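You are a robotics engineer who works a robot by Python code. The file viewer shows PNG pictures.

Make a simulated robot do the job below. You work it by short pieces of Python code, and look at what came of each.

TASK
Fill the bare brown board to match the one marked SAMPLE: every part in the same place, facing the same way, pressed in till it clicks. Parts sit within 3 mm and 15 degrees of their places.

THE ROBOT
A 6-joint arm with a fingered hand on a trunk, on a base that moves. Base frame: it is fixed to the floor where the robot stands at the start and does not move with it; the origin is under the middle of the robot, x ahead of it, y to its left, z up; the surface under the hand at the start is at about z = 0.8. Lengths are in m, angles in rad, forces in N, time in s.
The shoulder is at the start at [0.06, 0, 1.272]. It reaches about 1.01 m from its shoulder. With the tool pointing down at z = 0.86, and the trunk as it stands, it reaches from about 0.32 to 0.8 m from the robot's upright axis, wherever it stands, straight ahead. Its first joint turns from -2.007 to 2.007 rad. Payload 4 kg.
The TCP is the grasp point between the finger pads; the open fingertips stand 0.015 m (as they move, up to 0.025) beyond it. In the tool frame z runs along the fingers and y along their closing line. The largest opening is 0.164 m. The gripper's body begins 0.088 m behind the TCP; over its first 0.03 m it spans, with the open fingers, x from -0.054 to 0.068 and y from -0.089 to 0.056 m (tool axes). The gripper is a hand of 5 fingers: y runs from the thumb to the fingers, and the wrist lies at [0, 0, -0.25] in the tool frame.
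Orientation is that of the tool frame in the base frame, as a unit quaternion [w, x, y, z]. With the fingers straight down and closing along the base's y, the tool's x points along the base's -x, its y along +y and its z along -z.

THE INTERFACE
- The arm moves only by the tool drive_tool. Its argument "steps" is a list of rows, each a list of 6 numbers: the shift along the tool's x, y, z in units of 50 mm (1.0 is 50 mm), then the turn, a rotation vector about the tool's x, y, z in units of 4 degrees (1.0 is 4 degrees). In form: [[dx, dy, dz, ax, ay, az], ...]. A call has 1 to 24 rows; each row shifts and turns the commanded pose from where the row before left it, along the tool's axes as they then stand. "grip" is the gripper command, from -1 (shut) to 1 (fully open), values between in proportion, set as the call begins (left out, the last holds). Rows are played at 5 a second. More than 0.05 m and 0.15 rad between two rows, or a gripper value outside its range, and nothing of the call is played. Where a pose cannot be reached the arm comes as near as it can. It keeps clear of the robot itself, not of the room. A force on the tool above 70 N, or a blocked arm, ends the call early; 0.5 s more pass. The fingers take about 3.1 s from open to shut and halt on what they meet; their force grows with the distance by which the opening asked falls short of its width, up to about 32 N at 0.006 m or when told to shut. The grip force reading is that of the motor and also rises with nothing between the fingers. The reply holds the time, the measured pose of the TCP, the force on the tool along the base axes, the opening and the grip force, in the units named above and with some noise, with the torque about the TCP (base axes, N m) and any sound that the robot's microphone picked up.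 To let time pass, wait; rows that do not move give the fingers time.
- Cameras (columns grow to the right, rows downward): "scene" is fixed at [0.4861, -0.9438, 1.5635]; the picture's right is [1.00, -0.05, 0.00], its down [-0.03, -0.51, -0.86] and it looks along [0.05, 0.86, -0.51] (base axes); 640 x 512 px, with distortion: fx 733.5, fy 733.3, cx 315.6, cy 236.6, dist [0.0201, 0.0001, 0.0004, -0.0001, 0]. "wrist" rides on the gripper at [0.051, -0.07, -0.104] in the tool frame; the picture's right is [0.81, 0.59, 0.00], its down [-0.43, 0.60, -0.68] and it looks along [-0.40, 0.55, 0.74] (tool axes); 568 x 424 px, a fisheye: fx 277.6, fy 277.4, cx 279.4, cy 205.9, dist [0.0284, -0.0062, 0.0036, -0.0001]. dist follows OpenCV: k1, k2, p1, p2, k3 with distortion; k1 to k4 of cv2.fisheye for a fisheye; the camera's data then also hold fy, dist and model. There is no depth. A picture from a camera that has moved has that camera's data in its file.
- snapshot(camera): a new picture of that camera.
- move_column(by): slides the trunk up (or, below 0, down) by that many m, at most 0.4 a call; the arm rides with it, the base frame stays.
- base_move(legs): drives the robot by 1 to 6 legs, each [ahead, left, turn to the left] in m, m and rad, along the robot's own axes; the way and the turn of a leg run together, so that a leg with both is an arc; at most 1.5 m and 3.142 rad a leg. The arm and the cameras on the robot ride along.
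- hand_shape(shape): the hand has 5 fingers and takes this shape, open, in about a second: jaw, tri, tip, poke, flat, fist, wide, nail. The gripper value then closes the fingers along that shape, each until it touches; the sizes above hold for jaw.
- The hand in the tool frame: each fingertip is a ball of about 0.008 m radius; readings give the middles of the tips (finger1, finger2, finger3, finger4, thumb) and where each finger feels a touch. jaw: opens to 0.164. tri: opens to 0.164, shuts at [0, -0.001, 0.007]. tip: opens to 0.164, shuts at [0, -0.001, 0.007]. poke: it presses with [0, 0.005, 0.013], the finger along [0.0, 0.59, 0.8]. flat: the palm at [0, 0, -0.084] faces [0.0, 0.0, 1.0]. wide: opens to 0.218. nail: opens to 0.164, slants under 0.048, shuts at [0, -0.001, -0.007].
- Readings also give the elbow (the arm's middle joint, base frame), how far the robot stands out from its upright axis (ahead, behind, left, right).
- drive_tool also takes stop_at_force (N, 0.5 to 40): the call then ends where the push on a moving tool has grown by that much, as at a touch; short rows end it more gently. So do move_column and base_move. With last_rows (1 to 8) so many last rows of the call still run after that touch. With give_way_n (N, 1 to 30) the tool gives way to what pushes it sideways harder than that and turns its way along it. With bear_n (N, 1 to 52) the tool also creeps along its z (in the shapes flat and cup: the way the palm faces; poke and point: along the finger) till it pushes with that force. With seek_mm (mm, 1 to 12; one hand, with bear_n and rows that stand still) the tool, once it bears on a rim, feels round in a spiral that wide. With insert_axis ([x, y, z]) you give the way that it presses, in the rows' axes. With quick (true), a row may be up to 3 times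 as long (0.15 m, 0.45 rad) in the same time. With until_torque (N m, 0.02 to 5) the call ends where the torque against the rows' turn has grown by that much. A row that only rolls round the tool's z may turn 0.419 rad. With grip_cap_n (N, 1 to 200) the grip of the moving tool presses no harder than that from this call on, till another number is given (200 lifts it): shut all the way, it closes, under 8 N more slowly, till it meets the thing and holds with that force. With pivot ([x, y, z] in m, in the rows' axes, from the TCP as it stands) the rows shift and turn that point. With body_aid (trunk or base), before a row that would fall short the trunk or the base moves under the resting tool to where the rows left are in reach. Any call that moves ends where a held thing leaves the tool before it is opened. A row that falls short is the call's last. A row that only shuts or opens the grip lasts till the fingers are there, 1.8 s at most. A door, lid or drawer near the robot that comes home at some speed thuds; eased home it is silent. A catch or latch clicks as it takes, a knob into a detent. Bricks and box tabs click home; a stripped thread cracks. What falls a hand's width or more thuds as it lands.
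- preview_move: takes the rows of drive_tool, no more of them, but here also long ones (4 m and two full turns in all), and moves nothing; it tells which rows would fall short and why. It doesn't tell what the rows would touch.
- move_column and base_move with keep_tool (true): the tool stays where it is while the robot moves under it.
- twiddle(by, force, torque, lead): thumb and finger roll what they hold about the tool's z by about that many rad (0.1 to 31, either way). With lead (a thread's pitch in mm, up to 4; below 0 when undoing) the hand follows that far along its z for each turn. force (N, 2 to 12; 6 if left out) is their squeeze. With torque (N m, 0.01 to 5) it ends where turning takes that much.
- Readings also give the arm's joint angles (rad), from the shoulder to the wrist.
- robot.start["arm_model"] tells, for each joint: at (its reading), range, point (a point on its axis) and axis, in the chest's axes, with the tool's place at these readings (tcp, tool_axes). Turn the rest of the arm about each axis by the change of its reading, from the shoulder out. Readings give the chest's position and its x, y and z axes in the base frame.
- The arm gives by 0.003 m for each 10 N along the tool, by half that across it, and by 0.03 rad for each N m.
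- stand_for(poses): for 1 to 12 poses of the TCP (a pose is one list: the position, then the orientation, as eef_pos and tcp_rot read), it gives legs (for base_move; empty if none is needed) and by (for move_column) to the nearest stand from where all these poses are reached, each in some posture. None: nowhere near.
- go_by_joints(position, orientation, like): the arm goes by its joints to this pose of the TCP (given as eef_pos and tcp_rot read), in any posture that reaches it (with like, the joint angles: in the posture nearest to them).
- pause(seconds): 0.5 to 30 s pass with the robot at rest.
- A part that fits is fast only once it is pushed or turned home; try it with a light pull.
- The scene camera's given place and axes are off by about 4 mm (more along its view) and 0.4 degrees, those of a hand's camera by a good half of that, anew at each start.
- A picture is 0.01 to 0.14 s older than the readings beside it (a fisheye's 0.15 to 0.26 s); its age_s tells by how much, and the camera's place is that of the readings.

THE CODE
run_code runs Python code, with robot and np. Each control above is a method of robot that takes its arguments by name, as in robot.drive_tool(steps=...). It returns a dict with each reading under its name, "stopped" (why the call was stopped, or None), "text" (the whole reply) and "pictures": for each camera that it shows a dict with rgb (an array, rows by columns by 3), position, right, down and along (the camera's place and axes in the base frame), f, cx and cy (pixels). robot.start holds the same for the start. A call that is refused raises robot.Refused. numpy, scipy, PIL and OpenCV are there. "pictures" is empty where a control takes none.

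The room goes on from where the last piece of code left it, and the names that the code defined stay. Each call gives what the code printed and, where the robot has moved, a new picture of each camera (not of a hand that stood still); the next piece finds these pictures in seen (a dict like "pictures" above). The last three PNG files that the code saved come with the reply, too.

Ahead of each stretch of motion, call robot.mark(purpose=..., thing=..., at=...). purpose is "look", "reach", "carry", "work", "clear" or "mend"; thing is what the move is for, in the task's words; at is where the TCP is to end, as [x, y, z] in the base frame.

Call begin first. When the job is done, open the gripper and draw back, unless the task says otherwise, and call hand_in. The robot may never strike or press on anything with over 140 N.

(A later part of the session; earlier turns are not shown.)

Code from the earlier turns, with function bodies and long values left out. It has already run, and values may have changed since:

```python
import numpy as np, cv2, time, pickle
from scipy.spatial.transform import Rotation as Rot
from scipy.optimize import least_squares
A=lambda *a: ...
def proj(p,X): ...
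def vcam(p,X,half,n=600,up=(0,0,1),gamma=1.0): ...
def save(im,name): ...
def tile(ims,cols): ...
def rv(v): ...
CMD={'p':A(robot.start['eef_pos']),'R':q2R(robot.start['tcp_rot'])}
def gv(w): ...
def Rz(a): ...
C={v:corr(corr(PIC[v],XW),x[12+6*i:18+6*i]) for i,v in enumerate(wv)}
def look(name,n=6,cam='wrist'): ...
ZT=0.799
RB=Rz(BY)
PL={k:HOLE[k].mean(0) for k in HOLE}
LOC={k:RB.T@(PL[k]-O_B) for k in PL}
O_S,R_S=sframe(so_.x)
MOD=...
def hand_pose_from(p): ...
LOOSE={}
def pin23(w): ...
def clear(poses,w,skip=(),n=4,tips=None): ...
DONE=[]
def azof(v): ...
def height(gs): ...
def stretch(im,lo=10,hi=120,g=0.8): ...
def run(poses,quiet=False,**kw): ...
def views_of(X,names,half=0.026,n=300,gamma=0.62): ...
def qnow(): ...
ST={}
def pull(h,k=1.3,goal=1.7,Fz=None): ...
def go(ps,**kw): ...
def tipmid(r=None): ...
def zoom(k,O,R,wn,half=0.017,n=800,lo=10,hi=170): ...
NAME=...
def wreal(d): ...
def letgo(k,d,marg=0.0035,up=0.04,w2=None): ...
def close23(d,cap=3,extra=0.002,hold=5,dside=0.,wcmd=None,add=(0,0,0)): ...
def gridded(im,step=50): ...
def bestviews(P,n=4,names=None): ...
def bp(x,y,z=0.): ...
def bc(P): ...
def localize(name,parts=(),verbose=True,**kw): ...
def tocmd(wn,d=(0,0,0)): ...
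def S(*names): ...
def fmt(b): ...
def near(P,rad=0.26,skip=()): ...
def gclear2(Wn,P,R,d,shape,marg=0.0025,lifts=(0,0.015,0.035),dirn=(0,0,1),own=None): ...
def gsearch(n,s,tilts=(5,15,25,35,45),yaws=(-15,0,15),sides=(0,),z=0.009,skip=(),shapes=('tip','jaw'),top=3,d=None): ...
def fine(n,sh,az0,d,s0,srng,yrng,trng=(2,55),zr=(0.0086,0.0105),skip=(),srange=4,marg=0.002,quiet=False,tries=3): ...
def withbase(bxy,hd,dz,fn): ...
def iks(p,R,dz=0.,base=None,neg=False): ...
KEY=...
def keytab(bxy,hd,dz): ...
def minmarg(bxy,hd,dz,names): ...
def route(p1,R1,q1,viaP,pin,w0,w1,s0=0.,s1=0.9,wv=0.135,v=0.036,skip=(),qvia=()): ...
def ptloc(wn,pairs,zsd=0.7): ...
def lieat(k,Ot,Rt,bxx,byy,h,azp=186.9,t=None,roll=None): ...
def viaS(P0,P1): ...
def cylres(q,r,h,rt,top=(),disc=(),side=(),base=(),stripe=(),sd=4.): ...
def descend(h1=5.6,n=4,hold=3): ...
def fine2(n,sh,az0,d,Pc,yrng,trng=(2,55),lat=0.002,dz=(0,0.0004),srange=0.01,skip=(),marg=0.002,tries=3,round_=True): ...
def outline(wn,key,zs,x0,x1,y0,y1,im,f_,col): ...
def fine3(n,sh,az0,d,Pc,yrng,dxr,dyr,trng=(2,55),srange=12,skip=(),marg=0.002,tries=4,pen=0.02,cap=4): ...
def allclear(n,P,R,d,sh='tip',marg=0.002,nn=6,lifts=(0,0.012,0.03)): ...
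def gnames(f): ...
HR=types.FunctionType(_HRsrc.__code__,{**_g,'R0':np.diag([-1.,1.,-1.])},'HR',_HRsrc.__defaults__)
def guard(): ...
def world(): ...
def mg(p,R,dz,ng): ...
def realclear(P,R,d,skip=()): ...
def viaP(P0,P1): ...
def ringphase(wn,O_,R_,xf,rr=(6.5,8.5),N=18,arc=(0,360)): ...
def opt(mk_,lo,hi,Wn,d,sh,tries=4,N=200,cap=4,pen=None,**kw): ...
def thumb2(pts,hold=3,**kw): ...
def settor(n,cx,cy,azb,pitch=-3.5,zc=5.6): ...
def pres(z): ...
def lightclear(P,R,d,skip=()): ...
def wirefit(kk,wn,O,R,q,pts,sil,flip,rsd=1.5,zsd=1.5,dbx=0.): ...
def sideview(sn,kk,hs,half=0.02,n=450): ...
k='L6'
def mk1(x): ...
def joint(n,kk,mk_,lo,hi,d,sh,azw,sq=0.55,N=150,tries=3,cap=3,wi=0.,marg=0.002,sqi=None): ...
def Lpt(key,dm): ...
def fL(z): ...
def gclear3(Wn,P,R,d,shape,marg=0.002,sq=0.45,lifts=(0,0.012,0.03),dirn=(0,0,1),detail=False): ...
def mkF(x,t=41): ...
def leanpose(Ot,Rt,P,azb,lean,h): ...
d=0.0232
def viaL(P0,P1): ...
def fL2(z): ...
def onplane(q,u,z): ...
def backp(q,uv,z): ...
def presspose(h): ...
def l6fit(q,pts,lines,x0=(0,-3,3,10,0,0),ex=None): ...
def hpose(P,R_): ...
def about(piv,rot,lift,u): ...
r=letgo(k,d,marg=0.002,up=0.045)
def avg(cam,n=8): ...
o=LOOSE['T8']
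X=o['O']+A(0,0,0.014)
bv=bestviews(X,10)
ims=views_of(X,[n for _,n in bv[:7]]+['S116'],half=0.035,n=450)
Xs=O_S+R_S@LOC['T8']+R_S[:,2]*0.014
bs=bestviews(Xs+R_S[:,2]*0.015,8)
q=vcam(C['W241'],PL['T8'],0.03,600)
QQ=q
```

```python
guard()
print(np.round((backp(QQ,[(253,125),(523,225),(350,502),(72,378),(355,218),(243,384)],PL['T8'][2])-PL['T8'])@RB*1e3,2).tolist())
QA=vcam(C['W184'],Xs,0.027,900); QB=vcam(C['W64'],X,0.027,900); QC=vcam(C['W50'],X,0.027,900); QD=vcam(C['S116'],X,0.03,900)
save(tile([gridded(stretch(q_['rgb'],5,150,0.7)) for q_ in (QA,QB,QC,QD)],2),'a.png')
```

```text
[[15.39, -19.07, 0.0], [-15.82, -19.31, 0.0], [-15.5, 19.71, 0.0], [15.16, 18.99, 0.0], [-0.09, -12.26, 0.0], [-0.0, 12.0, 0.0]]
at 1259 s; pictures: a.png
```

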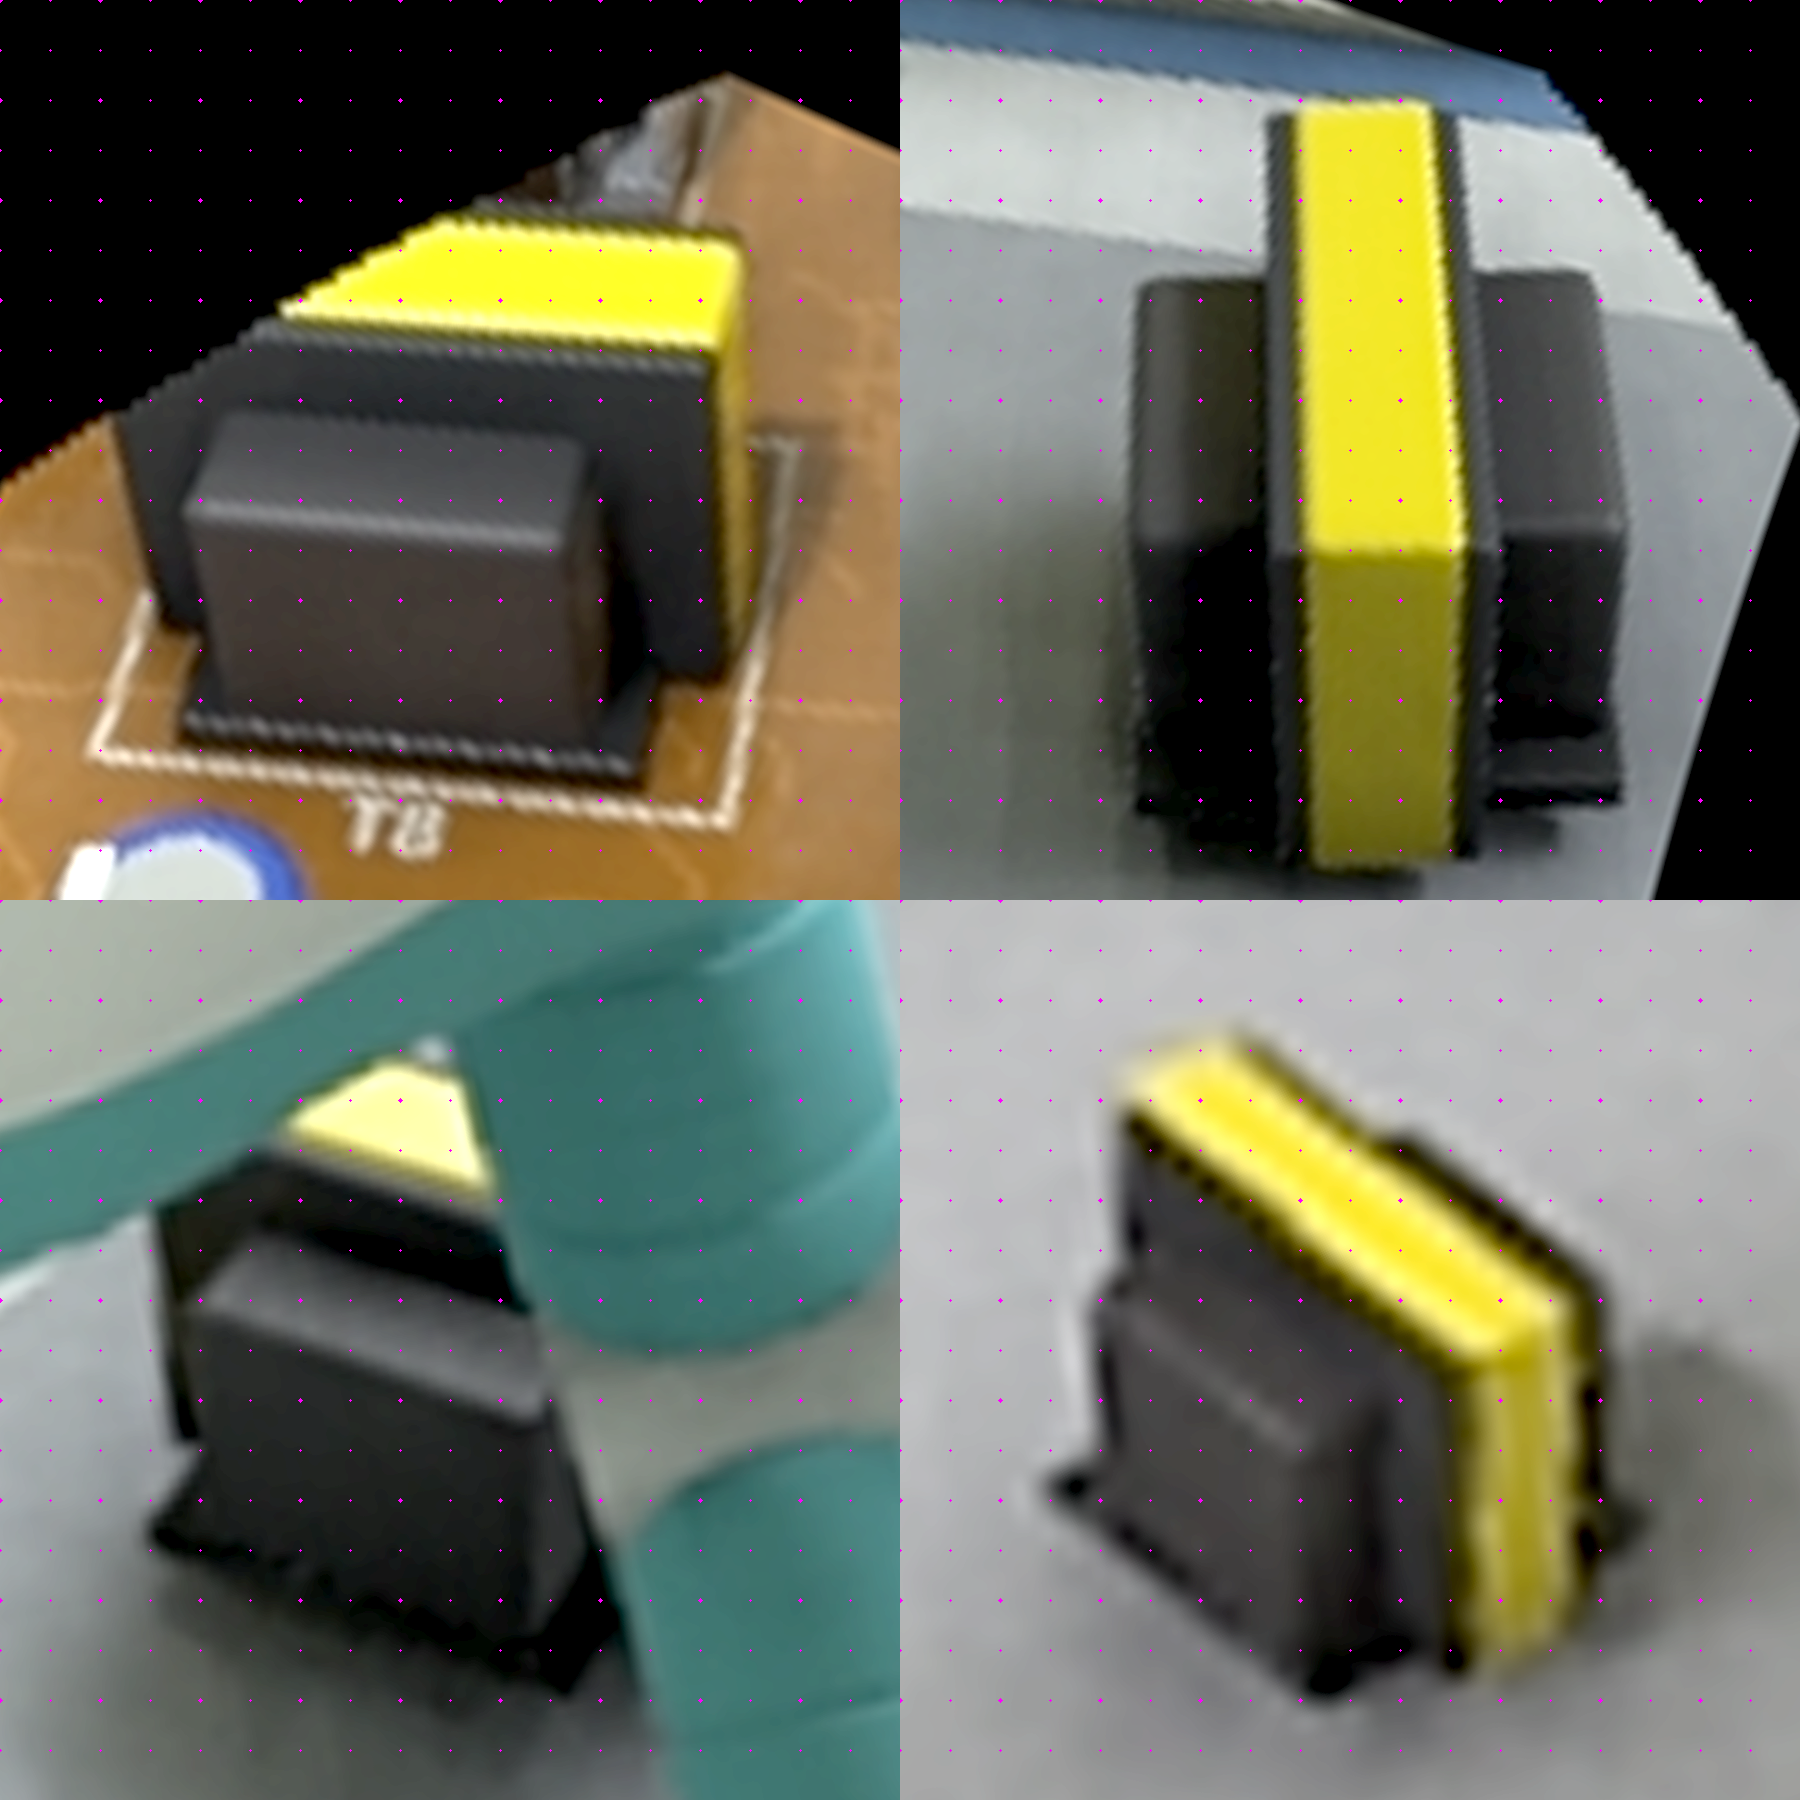

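```python
guard()
DN='tx ty tz cx cy cz c0 bx by bz fx fy f1'.split(); D0=A(4.4,18.2,29,6.2,17.9,28.6,0.8,14,11,22.5,14.4,14,1.3)
def ev(s,D): return A(eval(s,{},dict(zip(DN,D))))
oA=[('-15.45,19.25,0',95,752),('-15.45,-19.25,0',730,823),('15.45,-19.25,0',795,442),('-fx,fy,0',178,738),('-fx,-fy,0',645,792),('-fx,fy,f1',185,714),('-fx,-fy,f1',637,768),('-bx,by,bz',187,505),('-bx,-by,bz',566,542),('-cx,by,bz',228,408),('-cx,-by,bz',588,440),('-bx,-by,f1',575,740),('-cx,-cy,cz',710,370),('-cx,-cy,c0',727,683),('-cx,cy,c0',162,625),('-tx,-ty,tz',718,350),('tx,-ty,tz',742,245)]
oB=[('tx,ty,tz',408,550),('-tx,ty,tz',565,548),('tx,-ty,tz',395,103),('-tx,-ty,tz',532,100),('tx,ty,c0-0.3',413,868),('-tx,ty,c0-0.3',552,863),('cx,-cy,cz',366,117),('-cx,-cy,cz',560,113),('cx,cy,cz',372,552),('-cx,cy,cz',600,548),('-cx,cy,c0',580,858),('cx,cy,c0',380,865),('bx,-by,bz',238,282),('-bx,-by,bz',692,270),('bx,by,bz',230,540),('-bx,by,bz',730,528),('-bx,by,f1',708,735),('-fx,fy,0',723,803),('fx,fy,0',235,813)]
oC=[('-bx,by,bz',192,405),('-bx,-by,bz',535,512),('-fx,fy,0',150,645),('-fx,-fy,0',570,798),('-cx,cy,c0',178,540)]
oD=[('-fx,fy,0',148,600),('-fx,-fy,0',428,800),('fx,-fy,0',740,630),('-tx,ty,tz',228,185),('tx,ty,tz',335,130),('-tx,-ty,tz',575,465),('tx,-ty,tz',672,405),('-bx,by,bz',195,405),('-bx,-by,bz',405,545)]
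def rs(x):
    D=x[:13]; Ol=o['O']+x[13:16]/1e3; Rl=rv(np.radians(x[16:19]))@o['R']; Os=O_S+R_S@LOC['T8']+x[19:22]/1e3; Rs_=rv(np.radians(x[31:34]))@R_S; out=[]
    for q_,ob_,O_,R_,sg in ((QA,oA,Os,Rs_,4),(QB,oB,Ol+x[22:25]/1e3,Rl,4),(QC,oC,Ol+x[25:28]/1e3,Rl,6),(QD,oD,Ol+x[28:31]/1e3,Rl,10)):
        P_=O_+A([ev(s,D) for s,_,_ in ob_])/1e3@R_.T; out+=list(((proj(q_,P_)-A([(u,v) for _,u,v in ob_]))/sg).ravel())
    return np.r_[out,x[19:22]/3,x[22:31]/1.0,x[31:34]/1.0,((Ol[2]-ZT)*1e3-4)/0.7]
so=least_squares(rs,np.r_[D0,np.zeros(21)]); x=so.x
print(dict(zip(DN,np.round(x[:13],2)))); print(np.round(x[13:],1)); print(np.round(so.fun,1))
Ol=o['O']+x[13:16]/1e3; Rl=rv(np.radians(x[16:19]))@o['R']; print(bc(Ol),np.round(Rl,3),azof(Rl[:,0])); DT8=x[:13].copy()
```

```text
{'tx': np.float64(3.75), 'ty': np.float64(16.5), 'tz': np.float64(28.02), 'cx': np.float64(5.65), 'cy': np.float64(15.34), 'cz': np.float64(27.64), 'c0': np.float64(3.58), 'bx': np.float64(12.71), 'by': np.float64(8.32), 'bz': np.float64(21.32), 'fx': np.float64(13.1), 'fy': np.float64(10.14), 'f1': np.float64(4.04)}
[ -1.   -4.4  -4.1   0.3   1.8  -1.6 -14.5  -3.9   7.2  -4.   14.9  11.7   3.3 -17.5 -25.2   0.7   2.7   4.    2.   -2.1   2.4]
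[ -7.7   5.9   5.7   7.7   4.   -3.4  13.5   5.3 -13.3   1.9   9.8   0.5 -11.7  -2.9   9.    1.5  -4.8   0.3   6.2   0.1  -5.   -0.5  -4.3   1.7  -1.4  -0.8
  -5.9  -5.2   0.7  -4.8   3.5  -3.5   1.8  -3.7  -1.    0.1   0.1   0.3   1.9   2.2   1.5   2.8  -1.4  -0.6  -1.    0.3   0.6   3.4   3.2   4.1  -2.1  -3.5
   1.1  -2.9   0.7  -3.8  -2.1  -5.1   0.7   4.9   2.6   7.3  -0.8  -4.4   0.   -2.3  -0.9  -0.5  -3.6   0.2   1.2  -1.3  34.    9.3 -57.7 -20.   46.    5.5
 -63.6 -34.3  44.2  32.4   5.8   3.   -3.3  -1.4  -4.1  -0.5   2.6   2.    0.7   3.1  -0.7  -0.9  -1.6   0.5   3.   -0.6  -2.3  -1.9  -4.8  -1.3   2.4  -4.
  14.9  11.7   3.3 -17.5 -25.2   0.7   2.7   4.    2.   -2.1   2.4  -6.6]
[ 273.8 -384.9   -0.6] [[ 0.938 -0.347 -0.001]
 [ 0.347  0.938 -0.014]
 [ 0.006  0.012  1.   ]] 20.303343616216893
at 1259 s; pictures: none, as the robot has not moved
```

```python
guard()
print(np.round(o['R'].T@(A(QC['position'])-o['O'])*1e3))
oC=[('bx,-by,bz',192,405),('bx,by,bz',535,512),('fx,-fy,0',150,645),('fx,fy,0',570,798),('cx,-cy,c0',178,540)]
so=least_squares(rs,np.r_[D0,np.zeros(21)]); x=so.x
print({a_:float(b_) for a_,b_ in zip(DN,np.round(x[:13],2))}); print(np.round(x[13:],1)); print(np.round(so.fun,1))
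Ol=o['O']+x[13:16]/1e3; Rl=rv(np.radians(x[16:19]))@o['R']; print(bc(Ol),np.round(Rl,3),azof(Rl[:,0])); DT8=x[:13].copy()
```

```text
[134.  60. 143.]
{'tx': 4.09, 'ty': 18.05, 'tz': 27.44, 'cx': 5.76, 'cy': 17.76, 'cz': 26.98, 'c0': 0.3, 'bx': 13.54, 'by': 10.61, 'bz': 20.51, 'fx': 14.36, 'fy': 14.03, 'f1': 2.69}
[-1.4  0.3  0.8 -0.2  1.9 -0.7 -0.9  0.5  1.3 -0.8  2.  -0.1 -0.5 -1.1  1.3  1.3 -0.9 -0.6  0.4  0.2 -0.2]
[ 0.4 -1.3 -1.3 -1.2  0.4 -0.5  1.4  1.  -1.3  0.4 -2.  -0.   0.1 -0.8  1.1  0.6 -0.8  0.3 -0.3  0.3  0.1  0.4  1.8  1.9  0.2  0.2 -0.7  0.5  0.   0.2  0.6
 -1.6  0.1 -0.4 -0.5  0.1  0.8 -0.2  0.   0.8 -0.3  0.9 -0.5  0.1 -0.   0.5  0.4 -0.3 -0.4 -0.2  0.3  0.3  0.1  0.   0.1 -0.2  0.6 -0.8  0.8 -1.1 -0.2 -0.2
  0.2 -0.4 -0.4 -0.  -0.8 -0.9 -0.5  0.5  0.2  0.8  0.1  0.2 -0.6  0.9  1.1  0.3  0.7 -0.4 -1.  -0.5  0.4 -0.2 -0.9  0.9  0.8 -0.   0.2  0.5 -1.   1.1  0.4
 -0.7  0.3  0.2 -0.3 -2.2 -0.9 -0.3 -0.3  0.2  0.4 -0.8  2.  -0.1 -0.5 -1.1  1.3  1.3 -0.9 -0.6  0.4  0.2 -0.2  0.4]
[ 274.  -380.2    4.3] [[ 0.932 -0.362  0.001]
 [ 0.362  0.932 -0.006]
 [ 0.002  0.006  1.   ]] 21.199435022000525
at 1259 s; pictures: none, as the robot has not moved
```

```python
guard()
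k='T8'; d=0.0355
MOD[k]['g']=[('b',-4.09,4.09,-18.05,18.05,0,27.44),('b',-5.76,5.76,-17.76,17.76,0.3,27.0),('b',-13.54,13.54,-10.6,10.6,2.7,20.5),('b',-14.36,14.36,-14.03,14.03,0,2.7)]
LOOSE[k].update(O=Ol,R=Rl,g=MOD[k]['g'])
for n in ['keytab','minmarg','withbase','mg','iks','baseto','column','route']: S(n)
wo=wreal(d+0.006)
for az_ in (6.9,186.9):
  for s_ in (20,24):
    for t_ in (0,8,16,24,32,40):
        Rg=HR(az_,t_,0); Pg=PL[k]+A(0,0,s_/1e3)
        print(az_,s_,t_,[c[:3] for c in lightclear(Pg,Rg,d,skip=('T8',))[:2]],[c[:3] for c in clear([(Pg-Rg@pin23(wo),Rg)],wo,skip=('T8',),n=2)])
```

```text
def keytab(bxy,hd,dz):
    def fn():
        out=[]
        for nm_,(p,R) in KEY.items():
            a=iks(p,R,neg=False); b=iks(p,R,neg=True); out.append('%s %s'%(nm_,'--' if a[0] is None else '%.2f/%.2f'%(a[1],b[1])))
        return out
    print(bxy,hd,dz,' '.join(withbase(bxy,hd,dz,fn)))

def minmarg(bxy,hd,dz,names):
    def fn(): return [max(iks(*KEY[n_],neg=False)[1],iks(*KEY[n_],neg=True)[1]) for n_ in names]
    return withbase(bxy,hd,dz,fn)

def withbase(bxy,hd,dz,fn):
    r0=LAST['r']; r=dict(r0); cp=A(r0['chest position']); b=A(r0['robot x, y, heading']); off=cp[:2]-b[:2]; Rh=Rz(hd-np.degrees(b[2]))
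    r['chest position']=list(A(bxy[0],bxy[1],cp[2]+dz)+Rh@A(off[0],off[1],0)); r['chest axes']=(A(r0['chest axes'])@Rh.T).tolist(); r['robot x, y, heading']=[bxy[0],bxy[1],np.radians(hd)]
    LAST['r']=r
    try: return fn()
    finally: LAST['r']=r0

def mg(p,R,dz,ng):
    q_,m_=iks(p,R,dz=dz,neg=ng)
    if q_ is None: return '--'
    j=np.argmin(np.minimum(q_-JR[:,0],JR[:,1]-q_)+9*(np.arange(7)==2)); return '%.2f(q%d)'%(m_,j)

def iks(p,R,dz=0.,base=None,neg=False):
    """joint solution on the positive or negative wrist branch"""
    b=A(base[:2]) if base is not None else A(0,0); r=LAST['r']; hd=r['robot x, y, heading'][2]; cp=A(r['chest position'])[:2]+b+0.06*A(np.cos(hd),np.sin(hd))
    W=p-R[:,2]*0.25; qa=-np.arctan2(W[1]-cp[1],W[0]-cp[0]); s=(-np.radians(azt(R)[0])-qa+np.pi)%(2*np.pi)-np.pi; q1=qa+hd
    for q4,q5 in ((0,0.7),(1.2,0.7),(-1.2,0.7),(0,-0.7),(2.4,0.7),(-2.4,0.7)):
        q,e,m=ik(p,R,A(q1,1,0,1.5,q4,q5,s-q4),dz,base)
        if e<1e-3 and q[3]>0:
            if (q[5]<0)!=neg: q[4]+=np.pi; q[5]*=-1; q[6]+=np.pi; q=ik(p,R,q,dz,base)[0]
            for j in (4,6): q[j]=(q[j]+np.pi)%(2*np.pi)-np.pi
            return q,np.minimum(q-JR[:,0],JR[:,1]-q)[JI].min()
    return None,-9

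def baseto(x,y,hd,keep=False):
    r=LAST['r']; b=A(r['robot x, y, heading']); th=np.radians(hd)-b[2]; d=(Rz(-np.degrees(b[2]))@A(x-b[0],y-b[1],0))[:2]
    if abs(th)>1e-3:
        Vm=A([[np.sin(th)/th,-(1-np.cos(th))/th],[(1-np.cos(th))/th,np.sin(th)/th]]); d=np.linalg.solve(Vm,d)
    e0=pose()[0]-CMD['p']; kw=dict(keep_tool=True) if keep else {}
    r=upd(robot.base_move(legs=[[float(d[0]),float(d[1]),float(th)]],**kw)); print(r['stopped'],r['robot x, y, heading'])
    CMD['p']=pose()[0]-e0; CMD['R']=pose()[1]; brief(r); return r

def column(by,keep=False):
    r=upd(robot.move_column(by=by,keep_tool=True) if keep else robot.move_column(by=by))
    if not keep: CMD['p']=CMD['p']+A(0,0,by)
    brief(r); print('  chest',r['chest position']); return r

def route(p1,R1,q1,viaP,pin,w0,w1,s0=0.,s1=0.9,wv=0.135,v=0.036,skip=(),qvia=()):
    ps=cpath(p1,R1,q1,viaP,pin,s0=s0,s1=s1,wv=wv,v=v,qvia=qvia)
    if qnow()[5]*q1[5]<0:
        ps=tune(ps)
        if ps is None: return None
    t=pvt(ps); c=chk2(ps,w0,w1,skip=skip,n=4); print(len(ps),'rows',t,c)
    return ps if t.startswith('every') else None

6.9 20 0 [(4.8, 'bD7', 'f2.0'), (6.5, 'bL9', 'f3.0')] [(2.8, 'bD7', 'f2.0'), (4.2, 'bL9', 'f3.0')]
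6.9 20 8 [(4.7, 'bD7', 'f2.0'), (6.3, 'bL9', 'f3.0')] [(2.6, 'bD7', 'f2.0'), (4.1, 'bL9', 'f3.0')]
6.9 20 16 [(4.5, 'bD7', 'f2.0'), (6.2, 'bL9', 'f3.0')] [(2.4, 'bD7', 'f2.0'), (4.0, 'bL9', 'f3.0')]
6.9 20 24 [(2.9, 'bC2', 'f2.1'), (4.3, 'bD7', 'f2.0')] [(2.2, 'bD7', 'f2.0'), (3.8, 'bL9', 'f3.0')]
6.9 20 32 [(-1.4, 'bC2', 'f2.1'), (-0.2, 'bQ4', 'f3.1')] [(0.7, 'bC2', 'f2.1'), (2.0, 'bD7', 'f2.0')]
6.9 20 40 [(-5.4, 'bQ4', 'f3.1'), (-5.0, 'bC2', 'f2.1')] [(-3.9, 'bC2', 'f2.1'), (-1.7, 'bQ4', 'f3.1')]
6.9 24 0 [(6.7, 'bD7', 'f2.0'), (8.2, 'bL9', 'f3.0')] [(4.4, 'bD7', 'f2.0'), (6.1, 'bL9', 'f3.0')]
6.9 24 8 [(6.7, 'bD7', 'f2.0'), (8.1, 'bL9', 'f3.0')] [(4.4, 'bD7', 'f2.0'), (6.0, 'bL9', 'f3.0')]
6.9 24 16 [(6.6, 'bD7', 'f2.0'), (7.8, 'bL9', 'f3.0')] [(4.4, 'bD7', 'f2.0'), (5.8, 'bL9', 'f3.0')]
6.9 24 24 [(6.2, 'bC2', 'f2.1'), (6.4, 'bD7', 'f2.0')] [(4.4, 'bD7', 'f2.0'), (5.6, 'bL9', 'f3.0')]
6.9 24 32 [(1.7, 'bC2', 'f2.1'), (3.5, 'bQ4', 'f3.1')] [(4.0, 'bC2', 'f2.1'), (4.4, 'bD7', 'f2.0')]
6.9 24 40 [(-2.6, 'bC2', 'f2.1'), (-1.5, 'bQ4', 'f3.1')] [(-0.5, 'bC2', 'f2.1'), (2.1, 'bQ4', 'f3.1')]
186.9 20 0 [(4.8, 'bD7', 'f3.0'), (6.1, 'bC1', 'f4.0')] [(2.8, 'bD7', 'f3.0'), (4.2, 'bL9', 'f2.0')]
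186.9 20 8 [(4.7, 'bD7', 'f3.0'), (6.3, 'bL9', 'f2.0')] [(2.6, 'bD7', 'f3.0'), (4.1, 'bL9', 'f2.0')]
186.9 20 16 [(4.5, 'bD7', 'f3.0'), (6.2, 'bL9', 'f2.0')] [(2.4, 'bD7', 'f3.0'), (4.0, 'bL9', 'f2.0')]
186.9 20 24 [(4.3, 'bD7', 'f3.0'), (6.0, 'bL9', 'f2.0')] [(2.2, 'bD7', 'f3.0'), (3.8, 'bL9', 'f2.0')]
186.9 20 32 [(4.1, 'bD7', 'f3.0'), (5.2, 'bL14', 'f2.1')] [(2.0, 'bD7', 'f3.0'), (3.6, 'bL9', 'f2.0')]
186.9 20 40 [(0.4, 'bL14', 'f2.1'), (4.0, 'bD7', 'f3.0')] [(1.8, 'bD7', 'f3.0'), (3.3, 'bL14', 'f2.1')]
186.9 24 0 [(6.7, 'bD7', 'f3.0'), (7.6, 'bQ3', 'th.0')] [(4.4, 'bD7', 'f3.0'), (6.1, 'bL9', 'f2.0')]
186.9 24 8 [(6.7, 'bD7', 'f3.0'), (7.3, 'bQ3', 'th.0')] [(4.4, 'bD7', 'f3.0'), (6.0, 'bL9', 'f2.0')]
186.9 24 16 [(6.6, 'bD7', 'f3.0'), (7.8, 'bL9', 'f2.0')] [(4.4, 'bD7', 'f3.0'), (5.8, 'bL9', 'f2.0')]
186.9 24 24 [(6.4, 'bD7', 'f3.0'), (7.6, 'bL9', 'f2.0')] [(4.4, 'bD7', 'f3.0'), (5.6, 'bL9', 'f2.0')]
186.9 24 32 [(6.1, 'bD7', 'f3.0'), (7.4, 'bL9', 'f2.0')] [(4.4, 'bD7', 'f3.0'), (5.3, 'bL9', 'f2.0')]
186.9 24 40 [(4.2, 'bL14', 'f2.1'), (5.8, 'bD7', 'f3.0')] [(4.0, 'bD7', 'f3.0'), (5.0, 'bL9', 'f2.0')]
at 1259 s; pictures: none, as the robot has not moved
```

```python
guard()
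Pg=Ol+Rl[:,2]*0.023
for t_ in (5,10,15,20,25,30):
    Rg=HR(21.2,t_,0); print(t_,[c[:3] for c in clear([(Pg-Rg@pin23(wo),Rg)],wo,skip=('T8',),n=3)],[c[:3] for c in lightclear(Pg,Rg,d,skip=('T8',))[:2]], [mg(Pg-Rg@pin23(wo),Rg,dz_,False) for dz_ in (0,0.1,0.2,0.28)])
print(list(KEY.keys()))
for n_ in LOOSE:
    o=LOOSE[n_]
    if o['k'] not in DONE or n_ in ('grn2','blu1','blu2'): print(n_,o['k'],np.round(bc(o['O']+o['R'][:,2]*height(MOD[o['k']]['g'])/2e3),1),'top dir',np.round(RB.T@o['R'][:,2],2),'y',np.round(RB.T@o['R'][:,1],2),MOD[o['k']]['g'],MOD[o['k']]['pitch'])
```

```text
5 [(17.0, 'grn2', 'th.n'), (18.3, 'table', 'f2.n'), (19.0, 'poster2', 'f3.2')] [(17.4, 'pcb', 'f4.0'), (18.3, 'table', 'f2.n')] ['0.49(q5)', '0.58(q5)', '0.61(q5)', '0.47(q3)']
10 [(18.3, 'table', 'f2.n'), (19.0, 'poster2', 'f3.2'), (22.7, 'grn2', 'th.n')] [(18.3, 'table', 'f2.n'), (21.5, 'poster2', 'f3.2')] ['0.35(q5)', '0.43(q5)', '0.43(q5)', '--']
15 [(18.3, 'table', 'f2.n'), (19.6, 'poster2', 'f3.2'), (28.8, 'grn2', 'th.n')] [(18.3, 'table', 'f2.n'), (22.5, 'poster2', 'f3.2')] ['0.20(q5)', '0.27(q5)', '0.21(q5)', '--']
20 [(18.4, 'table', 'f2.n'), (20.6, 'poster2', 'f3.2'), (35.2, 'grn2', 'th.n')] [(18.4, 'table', 'f2.n'), (23.3, 'poster2', 'f3.2')] ['0.04(q5)', '0.08(q5)', '--', '--']
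25 [(18.5, 'table', 'f2.n'), (21.5, 'poster2', 'f3.2'), (41.7, 'grn2', 'th.n')] [(18.5, 'table', 'f2.n'), (24.4, 'poster2', 'f3.2')] ['-0.14(q5)', '--', '--', '--']
30 [(18.7, 'table', 'f2.n'), (22.5, 'poster2', 'f3.2'), (42.9, 'wall', 'body.1')] [(18.7, 'table', 'f2.n'), (25.8, 'poster2', 'f3.2')] ['--', '--', '--', '--']
['blu3', 'lie', 'back', 'C13', 'L9', 'T8f', 'grn2', 'blu1', 'C5', 'L6f', 'tor2']
grn2 C5 [ 199.8 -428.7    7.9] top dir [-0.3  -0.95  0.  ] y [-0.95  0.3   0.  ] [('c', 7.4, 0, 24.1), ('c', 5.1, 24.09, 24.8), ('b', -3.4040000000000004, 3.4040000000000004, 5.032000000000001, 7.622000000000001, 0.5, 24.8)] 7.521040731376425
blu1 C13 [ 297.9 -195.     5.9] top dir [-0.74  0.68 -0.01] y [ 0.68  0.74 -0.01] [('c', 6, 0, 20.7), ('c', 4.1, 20.689999999999998, 21.3), ('b', -2.7600000000000002, 2.7600000000000002, 3.96, 6.18, 0.5, 21.3)] 5.604242004335996
blu2 C13 [ 349.3 -187.     5.8] top dir [-0.96 -0.29 -0.06] y [-0.29  0.96 -0.01] [('c', 6, 0, 20.7), ('c', 4.1, 20.689999999999998, 21.3), ('b', -2.7600000000000002, 2.7600000000000002, 3.96, 6.18, 0.5, 21.3)] 5.604242004335996
T8 T8 [ 274.  -380.3   18. ] top dir [-0.   -0.01  1.  ] y [-0.25  0.97  0.01] [('b', -4.09, 4.09, -18.05, 18.05, 0, 27.44), ('b', -5.76, 5.76, -17.76, 17.76, 0.3, 27.0), ('b', -13.54, 13.54, -10.6, 10.6, 2.7, 20.5), ('b', -14.36, 14.36, -14.03, 14.03, 0, 2.7)] 24.019148716538357
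V12 V12 [ 241.9 -156.7    2.8] top dir [0.79 0.61 0.  ] y [ 0.61 -0.79  0.  ] [('b', np.float64(-2.2279258926511285), np.float64(2.2279258926511285), np.float64(-5.315970043300485), np.float64(5.315970043300485), 0, np.float64(3.687889168885123)), ('d', np.float64(9.044190508401227), np.float64(11.198478199966363), np.float64(5.117766518283475))] 8.0
K18 K18 [-117.4 -378.3   13.2] top dir [-0.51  0.16  0.84] y [-0.78 -0.5  -0.38] [('b', np.float64(-7.134159064022284), np.float64(7.134159064022284), np.float64(-9.104104901064698), np.float64(9.104104901064698), 0, np.float64(15.581812517537054))] 11.984805423204612
F17 F17 [-119.8 -185.3    5.1] top dir [0.57 0.82 0.  ] y [ 0.82 -0.57  0.  ] [('b', np.float64(-4.795365557353782), np.float64(4.795365557353782), np.float64(-12.801067463761042), np.float64(12.801067463761042), 0, np.float64(13.357547243311725))] 22.5
at 1259 s; pictures: none, as the robot has not moved
```

```python
guard()
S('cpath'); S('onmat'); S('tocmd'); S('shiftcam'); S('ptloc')
wo=wreal(d+0.009); Rg=HR(21.2,12,0); Pg=Ol+Rl[:,2]*0.0225; pin_=pin23(wo); p1=Pg+A(0,0,0.021)-Rg@pin_
q1,m_=iks(p1,Rg,neg=False); print(np.round(q1,2),m_,np.round(qnow(),2),wo)
print(np.round(bc(CMD['p']+CMD['R']@pin_)))
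ps=route(p1,Rg,q1,[(0.2,bp(40,20,130)),(0.55,bp(160,-200,125)),(0.85,bp(262,-362,80))],pin_,0.053,wo,s0=0.05,s1=0.85)
```

```text
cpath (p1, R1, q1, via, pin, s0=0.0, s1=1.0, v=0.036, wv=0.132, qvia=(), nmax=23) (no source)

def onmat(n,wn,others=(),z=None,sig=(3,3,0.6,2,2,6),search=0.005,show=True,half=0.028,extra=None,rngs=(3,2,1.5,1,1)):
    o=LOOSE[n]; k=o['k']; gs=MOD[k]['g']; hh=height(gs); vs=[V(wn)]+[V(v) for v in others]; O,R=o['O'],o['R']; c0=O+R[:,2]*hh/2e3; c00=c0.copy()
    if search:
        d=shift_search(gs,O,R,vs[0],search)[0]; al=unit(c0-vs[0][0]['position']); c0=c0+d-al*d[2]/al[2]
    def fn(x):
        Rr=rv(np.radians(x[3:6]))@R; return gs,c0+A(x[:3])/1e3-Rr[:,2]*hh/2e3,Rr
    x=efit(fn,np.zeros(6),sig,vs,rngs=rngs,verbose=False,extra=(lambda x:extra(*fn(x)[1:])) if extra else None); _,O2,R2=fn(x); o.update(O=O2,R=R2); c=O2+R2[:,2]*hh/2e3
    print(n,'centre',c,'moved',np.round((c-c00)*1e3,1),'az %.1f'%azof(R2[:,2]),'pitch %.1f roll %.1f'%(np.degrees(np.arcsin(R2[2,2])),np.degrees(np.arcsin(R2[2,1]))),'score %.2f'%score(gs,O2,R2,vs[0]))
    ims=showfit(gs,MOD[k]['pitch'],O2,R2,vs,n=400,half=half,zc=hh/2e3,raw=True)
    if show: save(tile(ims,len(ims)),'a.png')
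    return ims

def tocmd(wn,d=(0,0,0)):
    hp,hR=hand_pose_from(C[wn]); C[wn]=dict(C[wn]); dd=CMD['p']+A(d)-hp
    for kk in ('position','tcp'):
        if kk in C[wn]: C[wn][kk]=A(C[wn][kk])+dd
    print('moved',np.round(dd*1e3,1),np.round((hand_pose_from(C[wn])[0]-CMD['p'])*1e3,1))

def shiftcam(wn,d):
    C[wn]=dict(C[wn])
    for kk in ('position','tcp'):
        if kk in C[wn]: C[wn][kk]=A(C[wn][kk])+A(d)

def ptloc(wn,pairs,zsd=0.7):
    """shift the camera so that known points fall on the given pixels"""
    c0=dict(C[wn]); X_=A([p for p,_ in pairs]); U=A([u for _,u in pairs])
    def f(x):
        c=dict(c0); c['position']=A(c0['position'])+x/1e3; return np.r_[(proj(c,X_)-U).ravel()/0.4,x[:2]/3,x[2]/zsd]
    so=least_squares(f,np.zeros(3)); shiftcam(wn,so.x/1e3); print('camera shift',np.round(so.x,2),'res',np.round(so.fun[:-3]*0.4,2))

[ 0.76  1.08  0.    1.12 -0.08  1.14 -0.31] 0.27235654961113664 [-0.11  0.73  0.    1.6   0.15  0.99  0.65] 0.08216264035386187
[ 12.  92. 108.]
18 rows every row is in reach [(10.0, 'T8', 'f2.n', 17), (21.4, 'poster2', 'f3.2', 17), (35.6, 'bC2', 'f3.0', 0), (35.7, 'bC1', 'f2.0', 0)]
at 1259 s; pictures: scene, wrist
```

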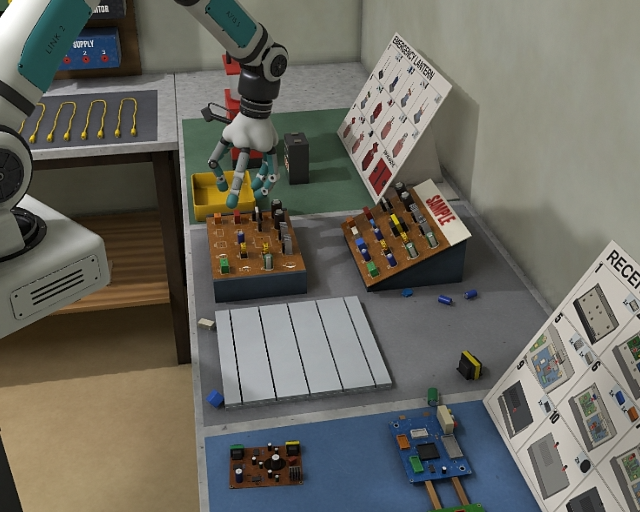

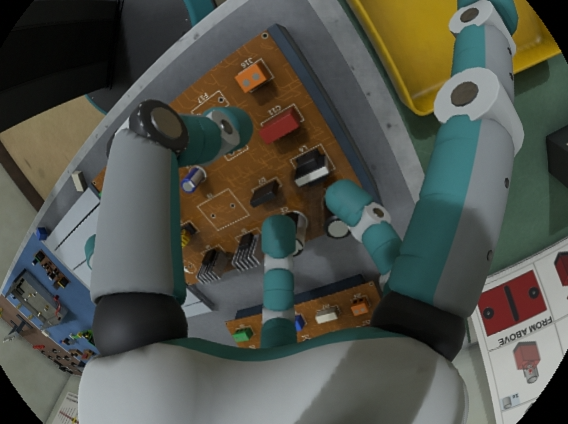

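```python
guard()
robot.mark(purpose='reach',thing=NAME[k],at=list(Pg-Rg@pin_))
r=go(ps+[ps[-1]]*2,grip=gv(wo))
look('W242',10); tocmd('W242'); look('S117',8,'scene')
q,im=zoom(k,Ol,Rl,'W242',half=0.032,n=900,lo=8,hi=170); QQ=q
save(tile([gridded(q['rgb']),im],2),'a.png')
```

```text
t 1264.1 p [ 0.7361 -0.0971  0.8634] err [ 0.5 -0.9  1.5] rot [-0.2 -0.1 -0.1] F [0.1, -0.16, 0.04] w 0.0817 gf 0.0   
  q [0.764, 1.073, 0.0, 1.126, -0.08, 1.14, -0.305]
moved [-1.2  1.2 -0.8] [0. 0. 0.]
at 1264 s; pictures: scene, wrist, a.png
```

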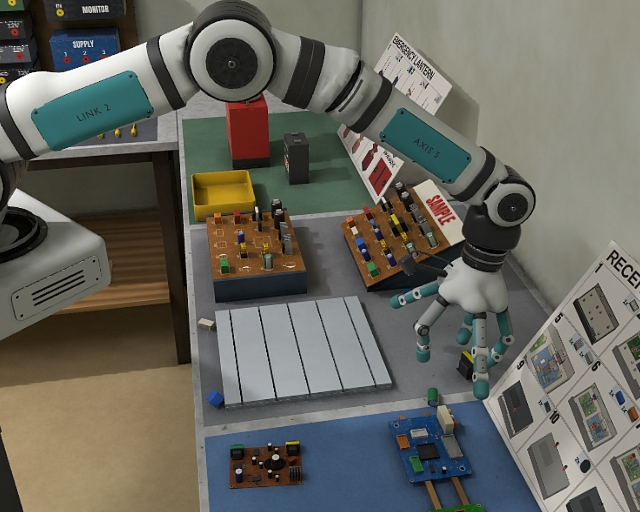

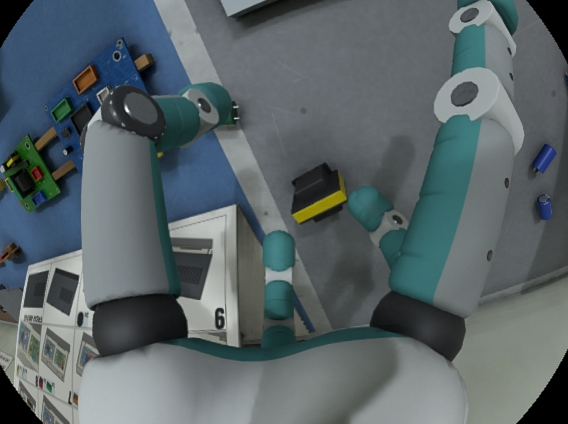

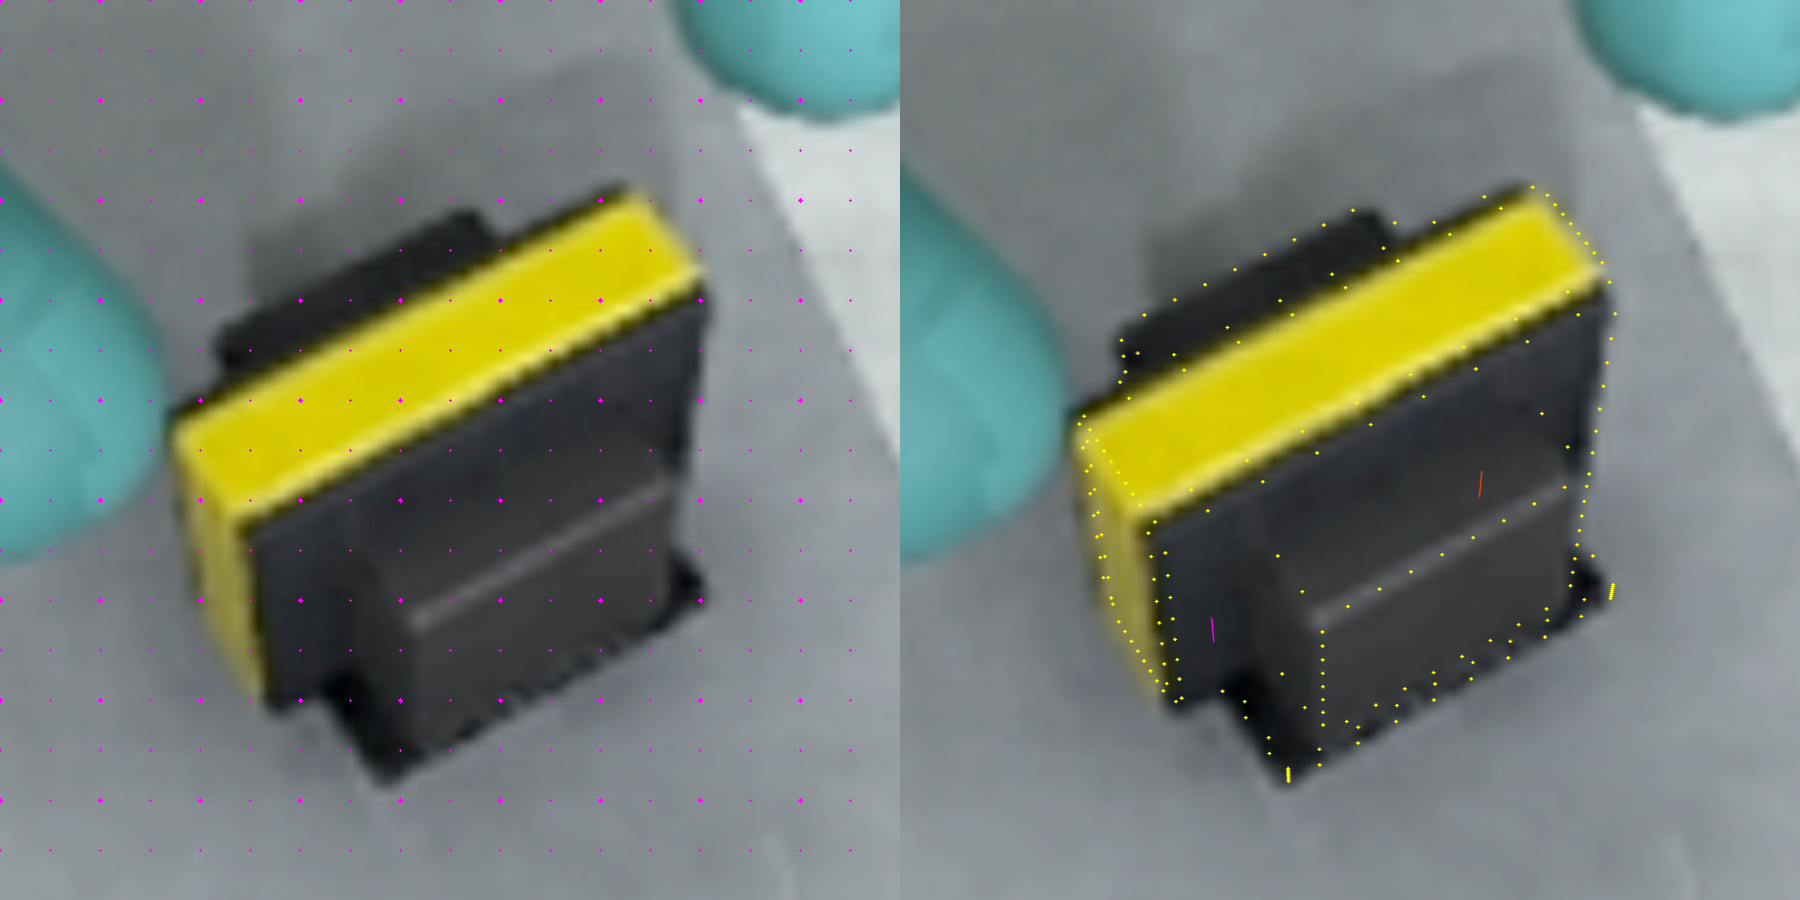

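```python
guard()
def t8fit(q,obs,O,R,sig=(3,3,0.7,1,1,3),px=5,ex=None,s=0.014):
    P0=A([ev(s_,DT8) for s_,_,_ in obs])/1e3; U=A([(u,v) for _,u,v in obs]); c0=O+R[:,2]*s
    def fn(x):
        Rr=rv(RB@np.radians(x[3:]))@R; return c0+RB@x[:3]/1e3-Rr[:,2]*s,Rr
    so=least_squares(lambda x:np.r_[((proj(q,fn(x)[0]+P0@fn(x)[1].T)-U)/px).ravel(),x/A(sig),ex(*fn(x)) if ex else []],np.zeros(6))
    print('moved',np.round(so.x,2),'res',np.round(so.fun[:2*len(obs)]*px).astype(int).tolist()); return fn(so.x)
obs=[('tx,ty,tz',170,435),('-tx,ty,tz',232,520),('-tx,-ty,tz',708,268),('tx,-ty,tz',640,193),('-bx,by,bz',412,625),('-bx,-by,bz',680,480),('bx,-by,bz',470,208),('bx,by,bz',222,330),('-fx,fy,0',385,788),('-fx,-fy,0',708,602),('-cx,cy,c0',275,718)]
O,R=t8fit(QQ,obs,Ol,Rl); LOOSE[k].update(O=O,R=R); print(azof(R[:,0]))
hp,hR=hand_pose_from(C['W242']); print('tips in part',np.round((hp+A(r['fingertips'])@hR.T-O)@R*1e3,1).tolist(), 'hand-cmd rot',np.round(np.degrees(Rot.from_matrix(hR@CMD['R'].T).as_rotvec()),2))
pin_=tipmid(); Pg=O+R[:,2]*0.0225; Rg2=Rz(azof(R[:,0])-21.2)@Rg; pc=CMD['p'].copy(); pg=Pg-Rg2@pin_
ps=[(pc+(pg-pc)*A(min(1,2.2*u),min(1,2.2*u),u),Rg2) for u in (0.2,0.5,0.8,1)]
r=run(ps+[ps[-1]]*2)
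look('W243',8); tocmd('W243'); q,im=zoom(k,O,R,'W243',half=0.032,n=900,lo=8,hi=170); QQ=q
save(tile([gridded(q['rgb']),im],2),'a.png')
```

```text
moved [-0.44  0.48  0.19 -0.83  0.04 -0.53] res [5, -8, 3, 0, -5, 8, -4, -1, 1, 2, 2, 0, 2, -5, -8, 2, -1, 0, 0, 3, 4, 0]
20.669416715050847
tips in part [[-71.4, 111.0, 77.9], [-0.2, 28.6, 43.5], [0.5, -30.5, 43.1], [-70.6, -114.4, 76.6], [-87.0, -1.8, 62.3]] hand-cmd rot [-0.13  0.08 -0.19]
t 1265.4 p [ 0.7355 -0.0954  0.8409] err [ 0.5 -0.  -0.1] rot [-0.2 -0.1  0.4] F [0.39, -0.03, -0.1] w 0.0817 gf 0.1   
moved [-0.3  0.3 -0.3] [0. 0. 0.]
at 1265 s; pictures: scene, wrist, a.png
```

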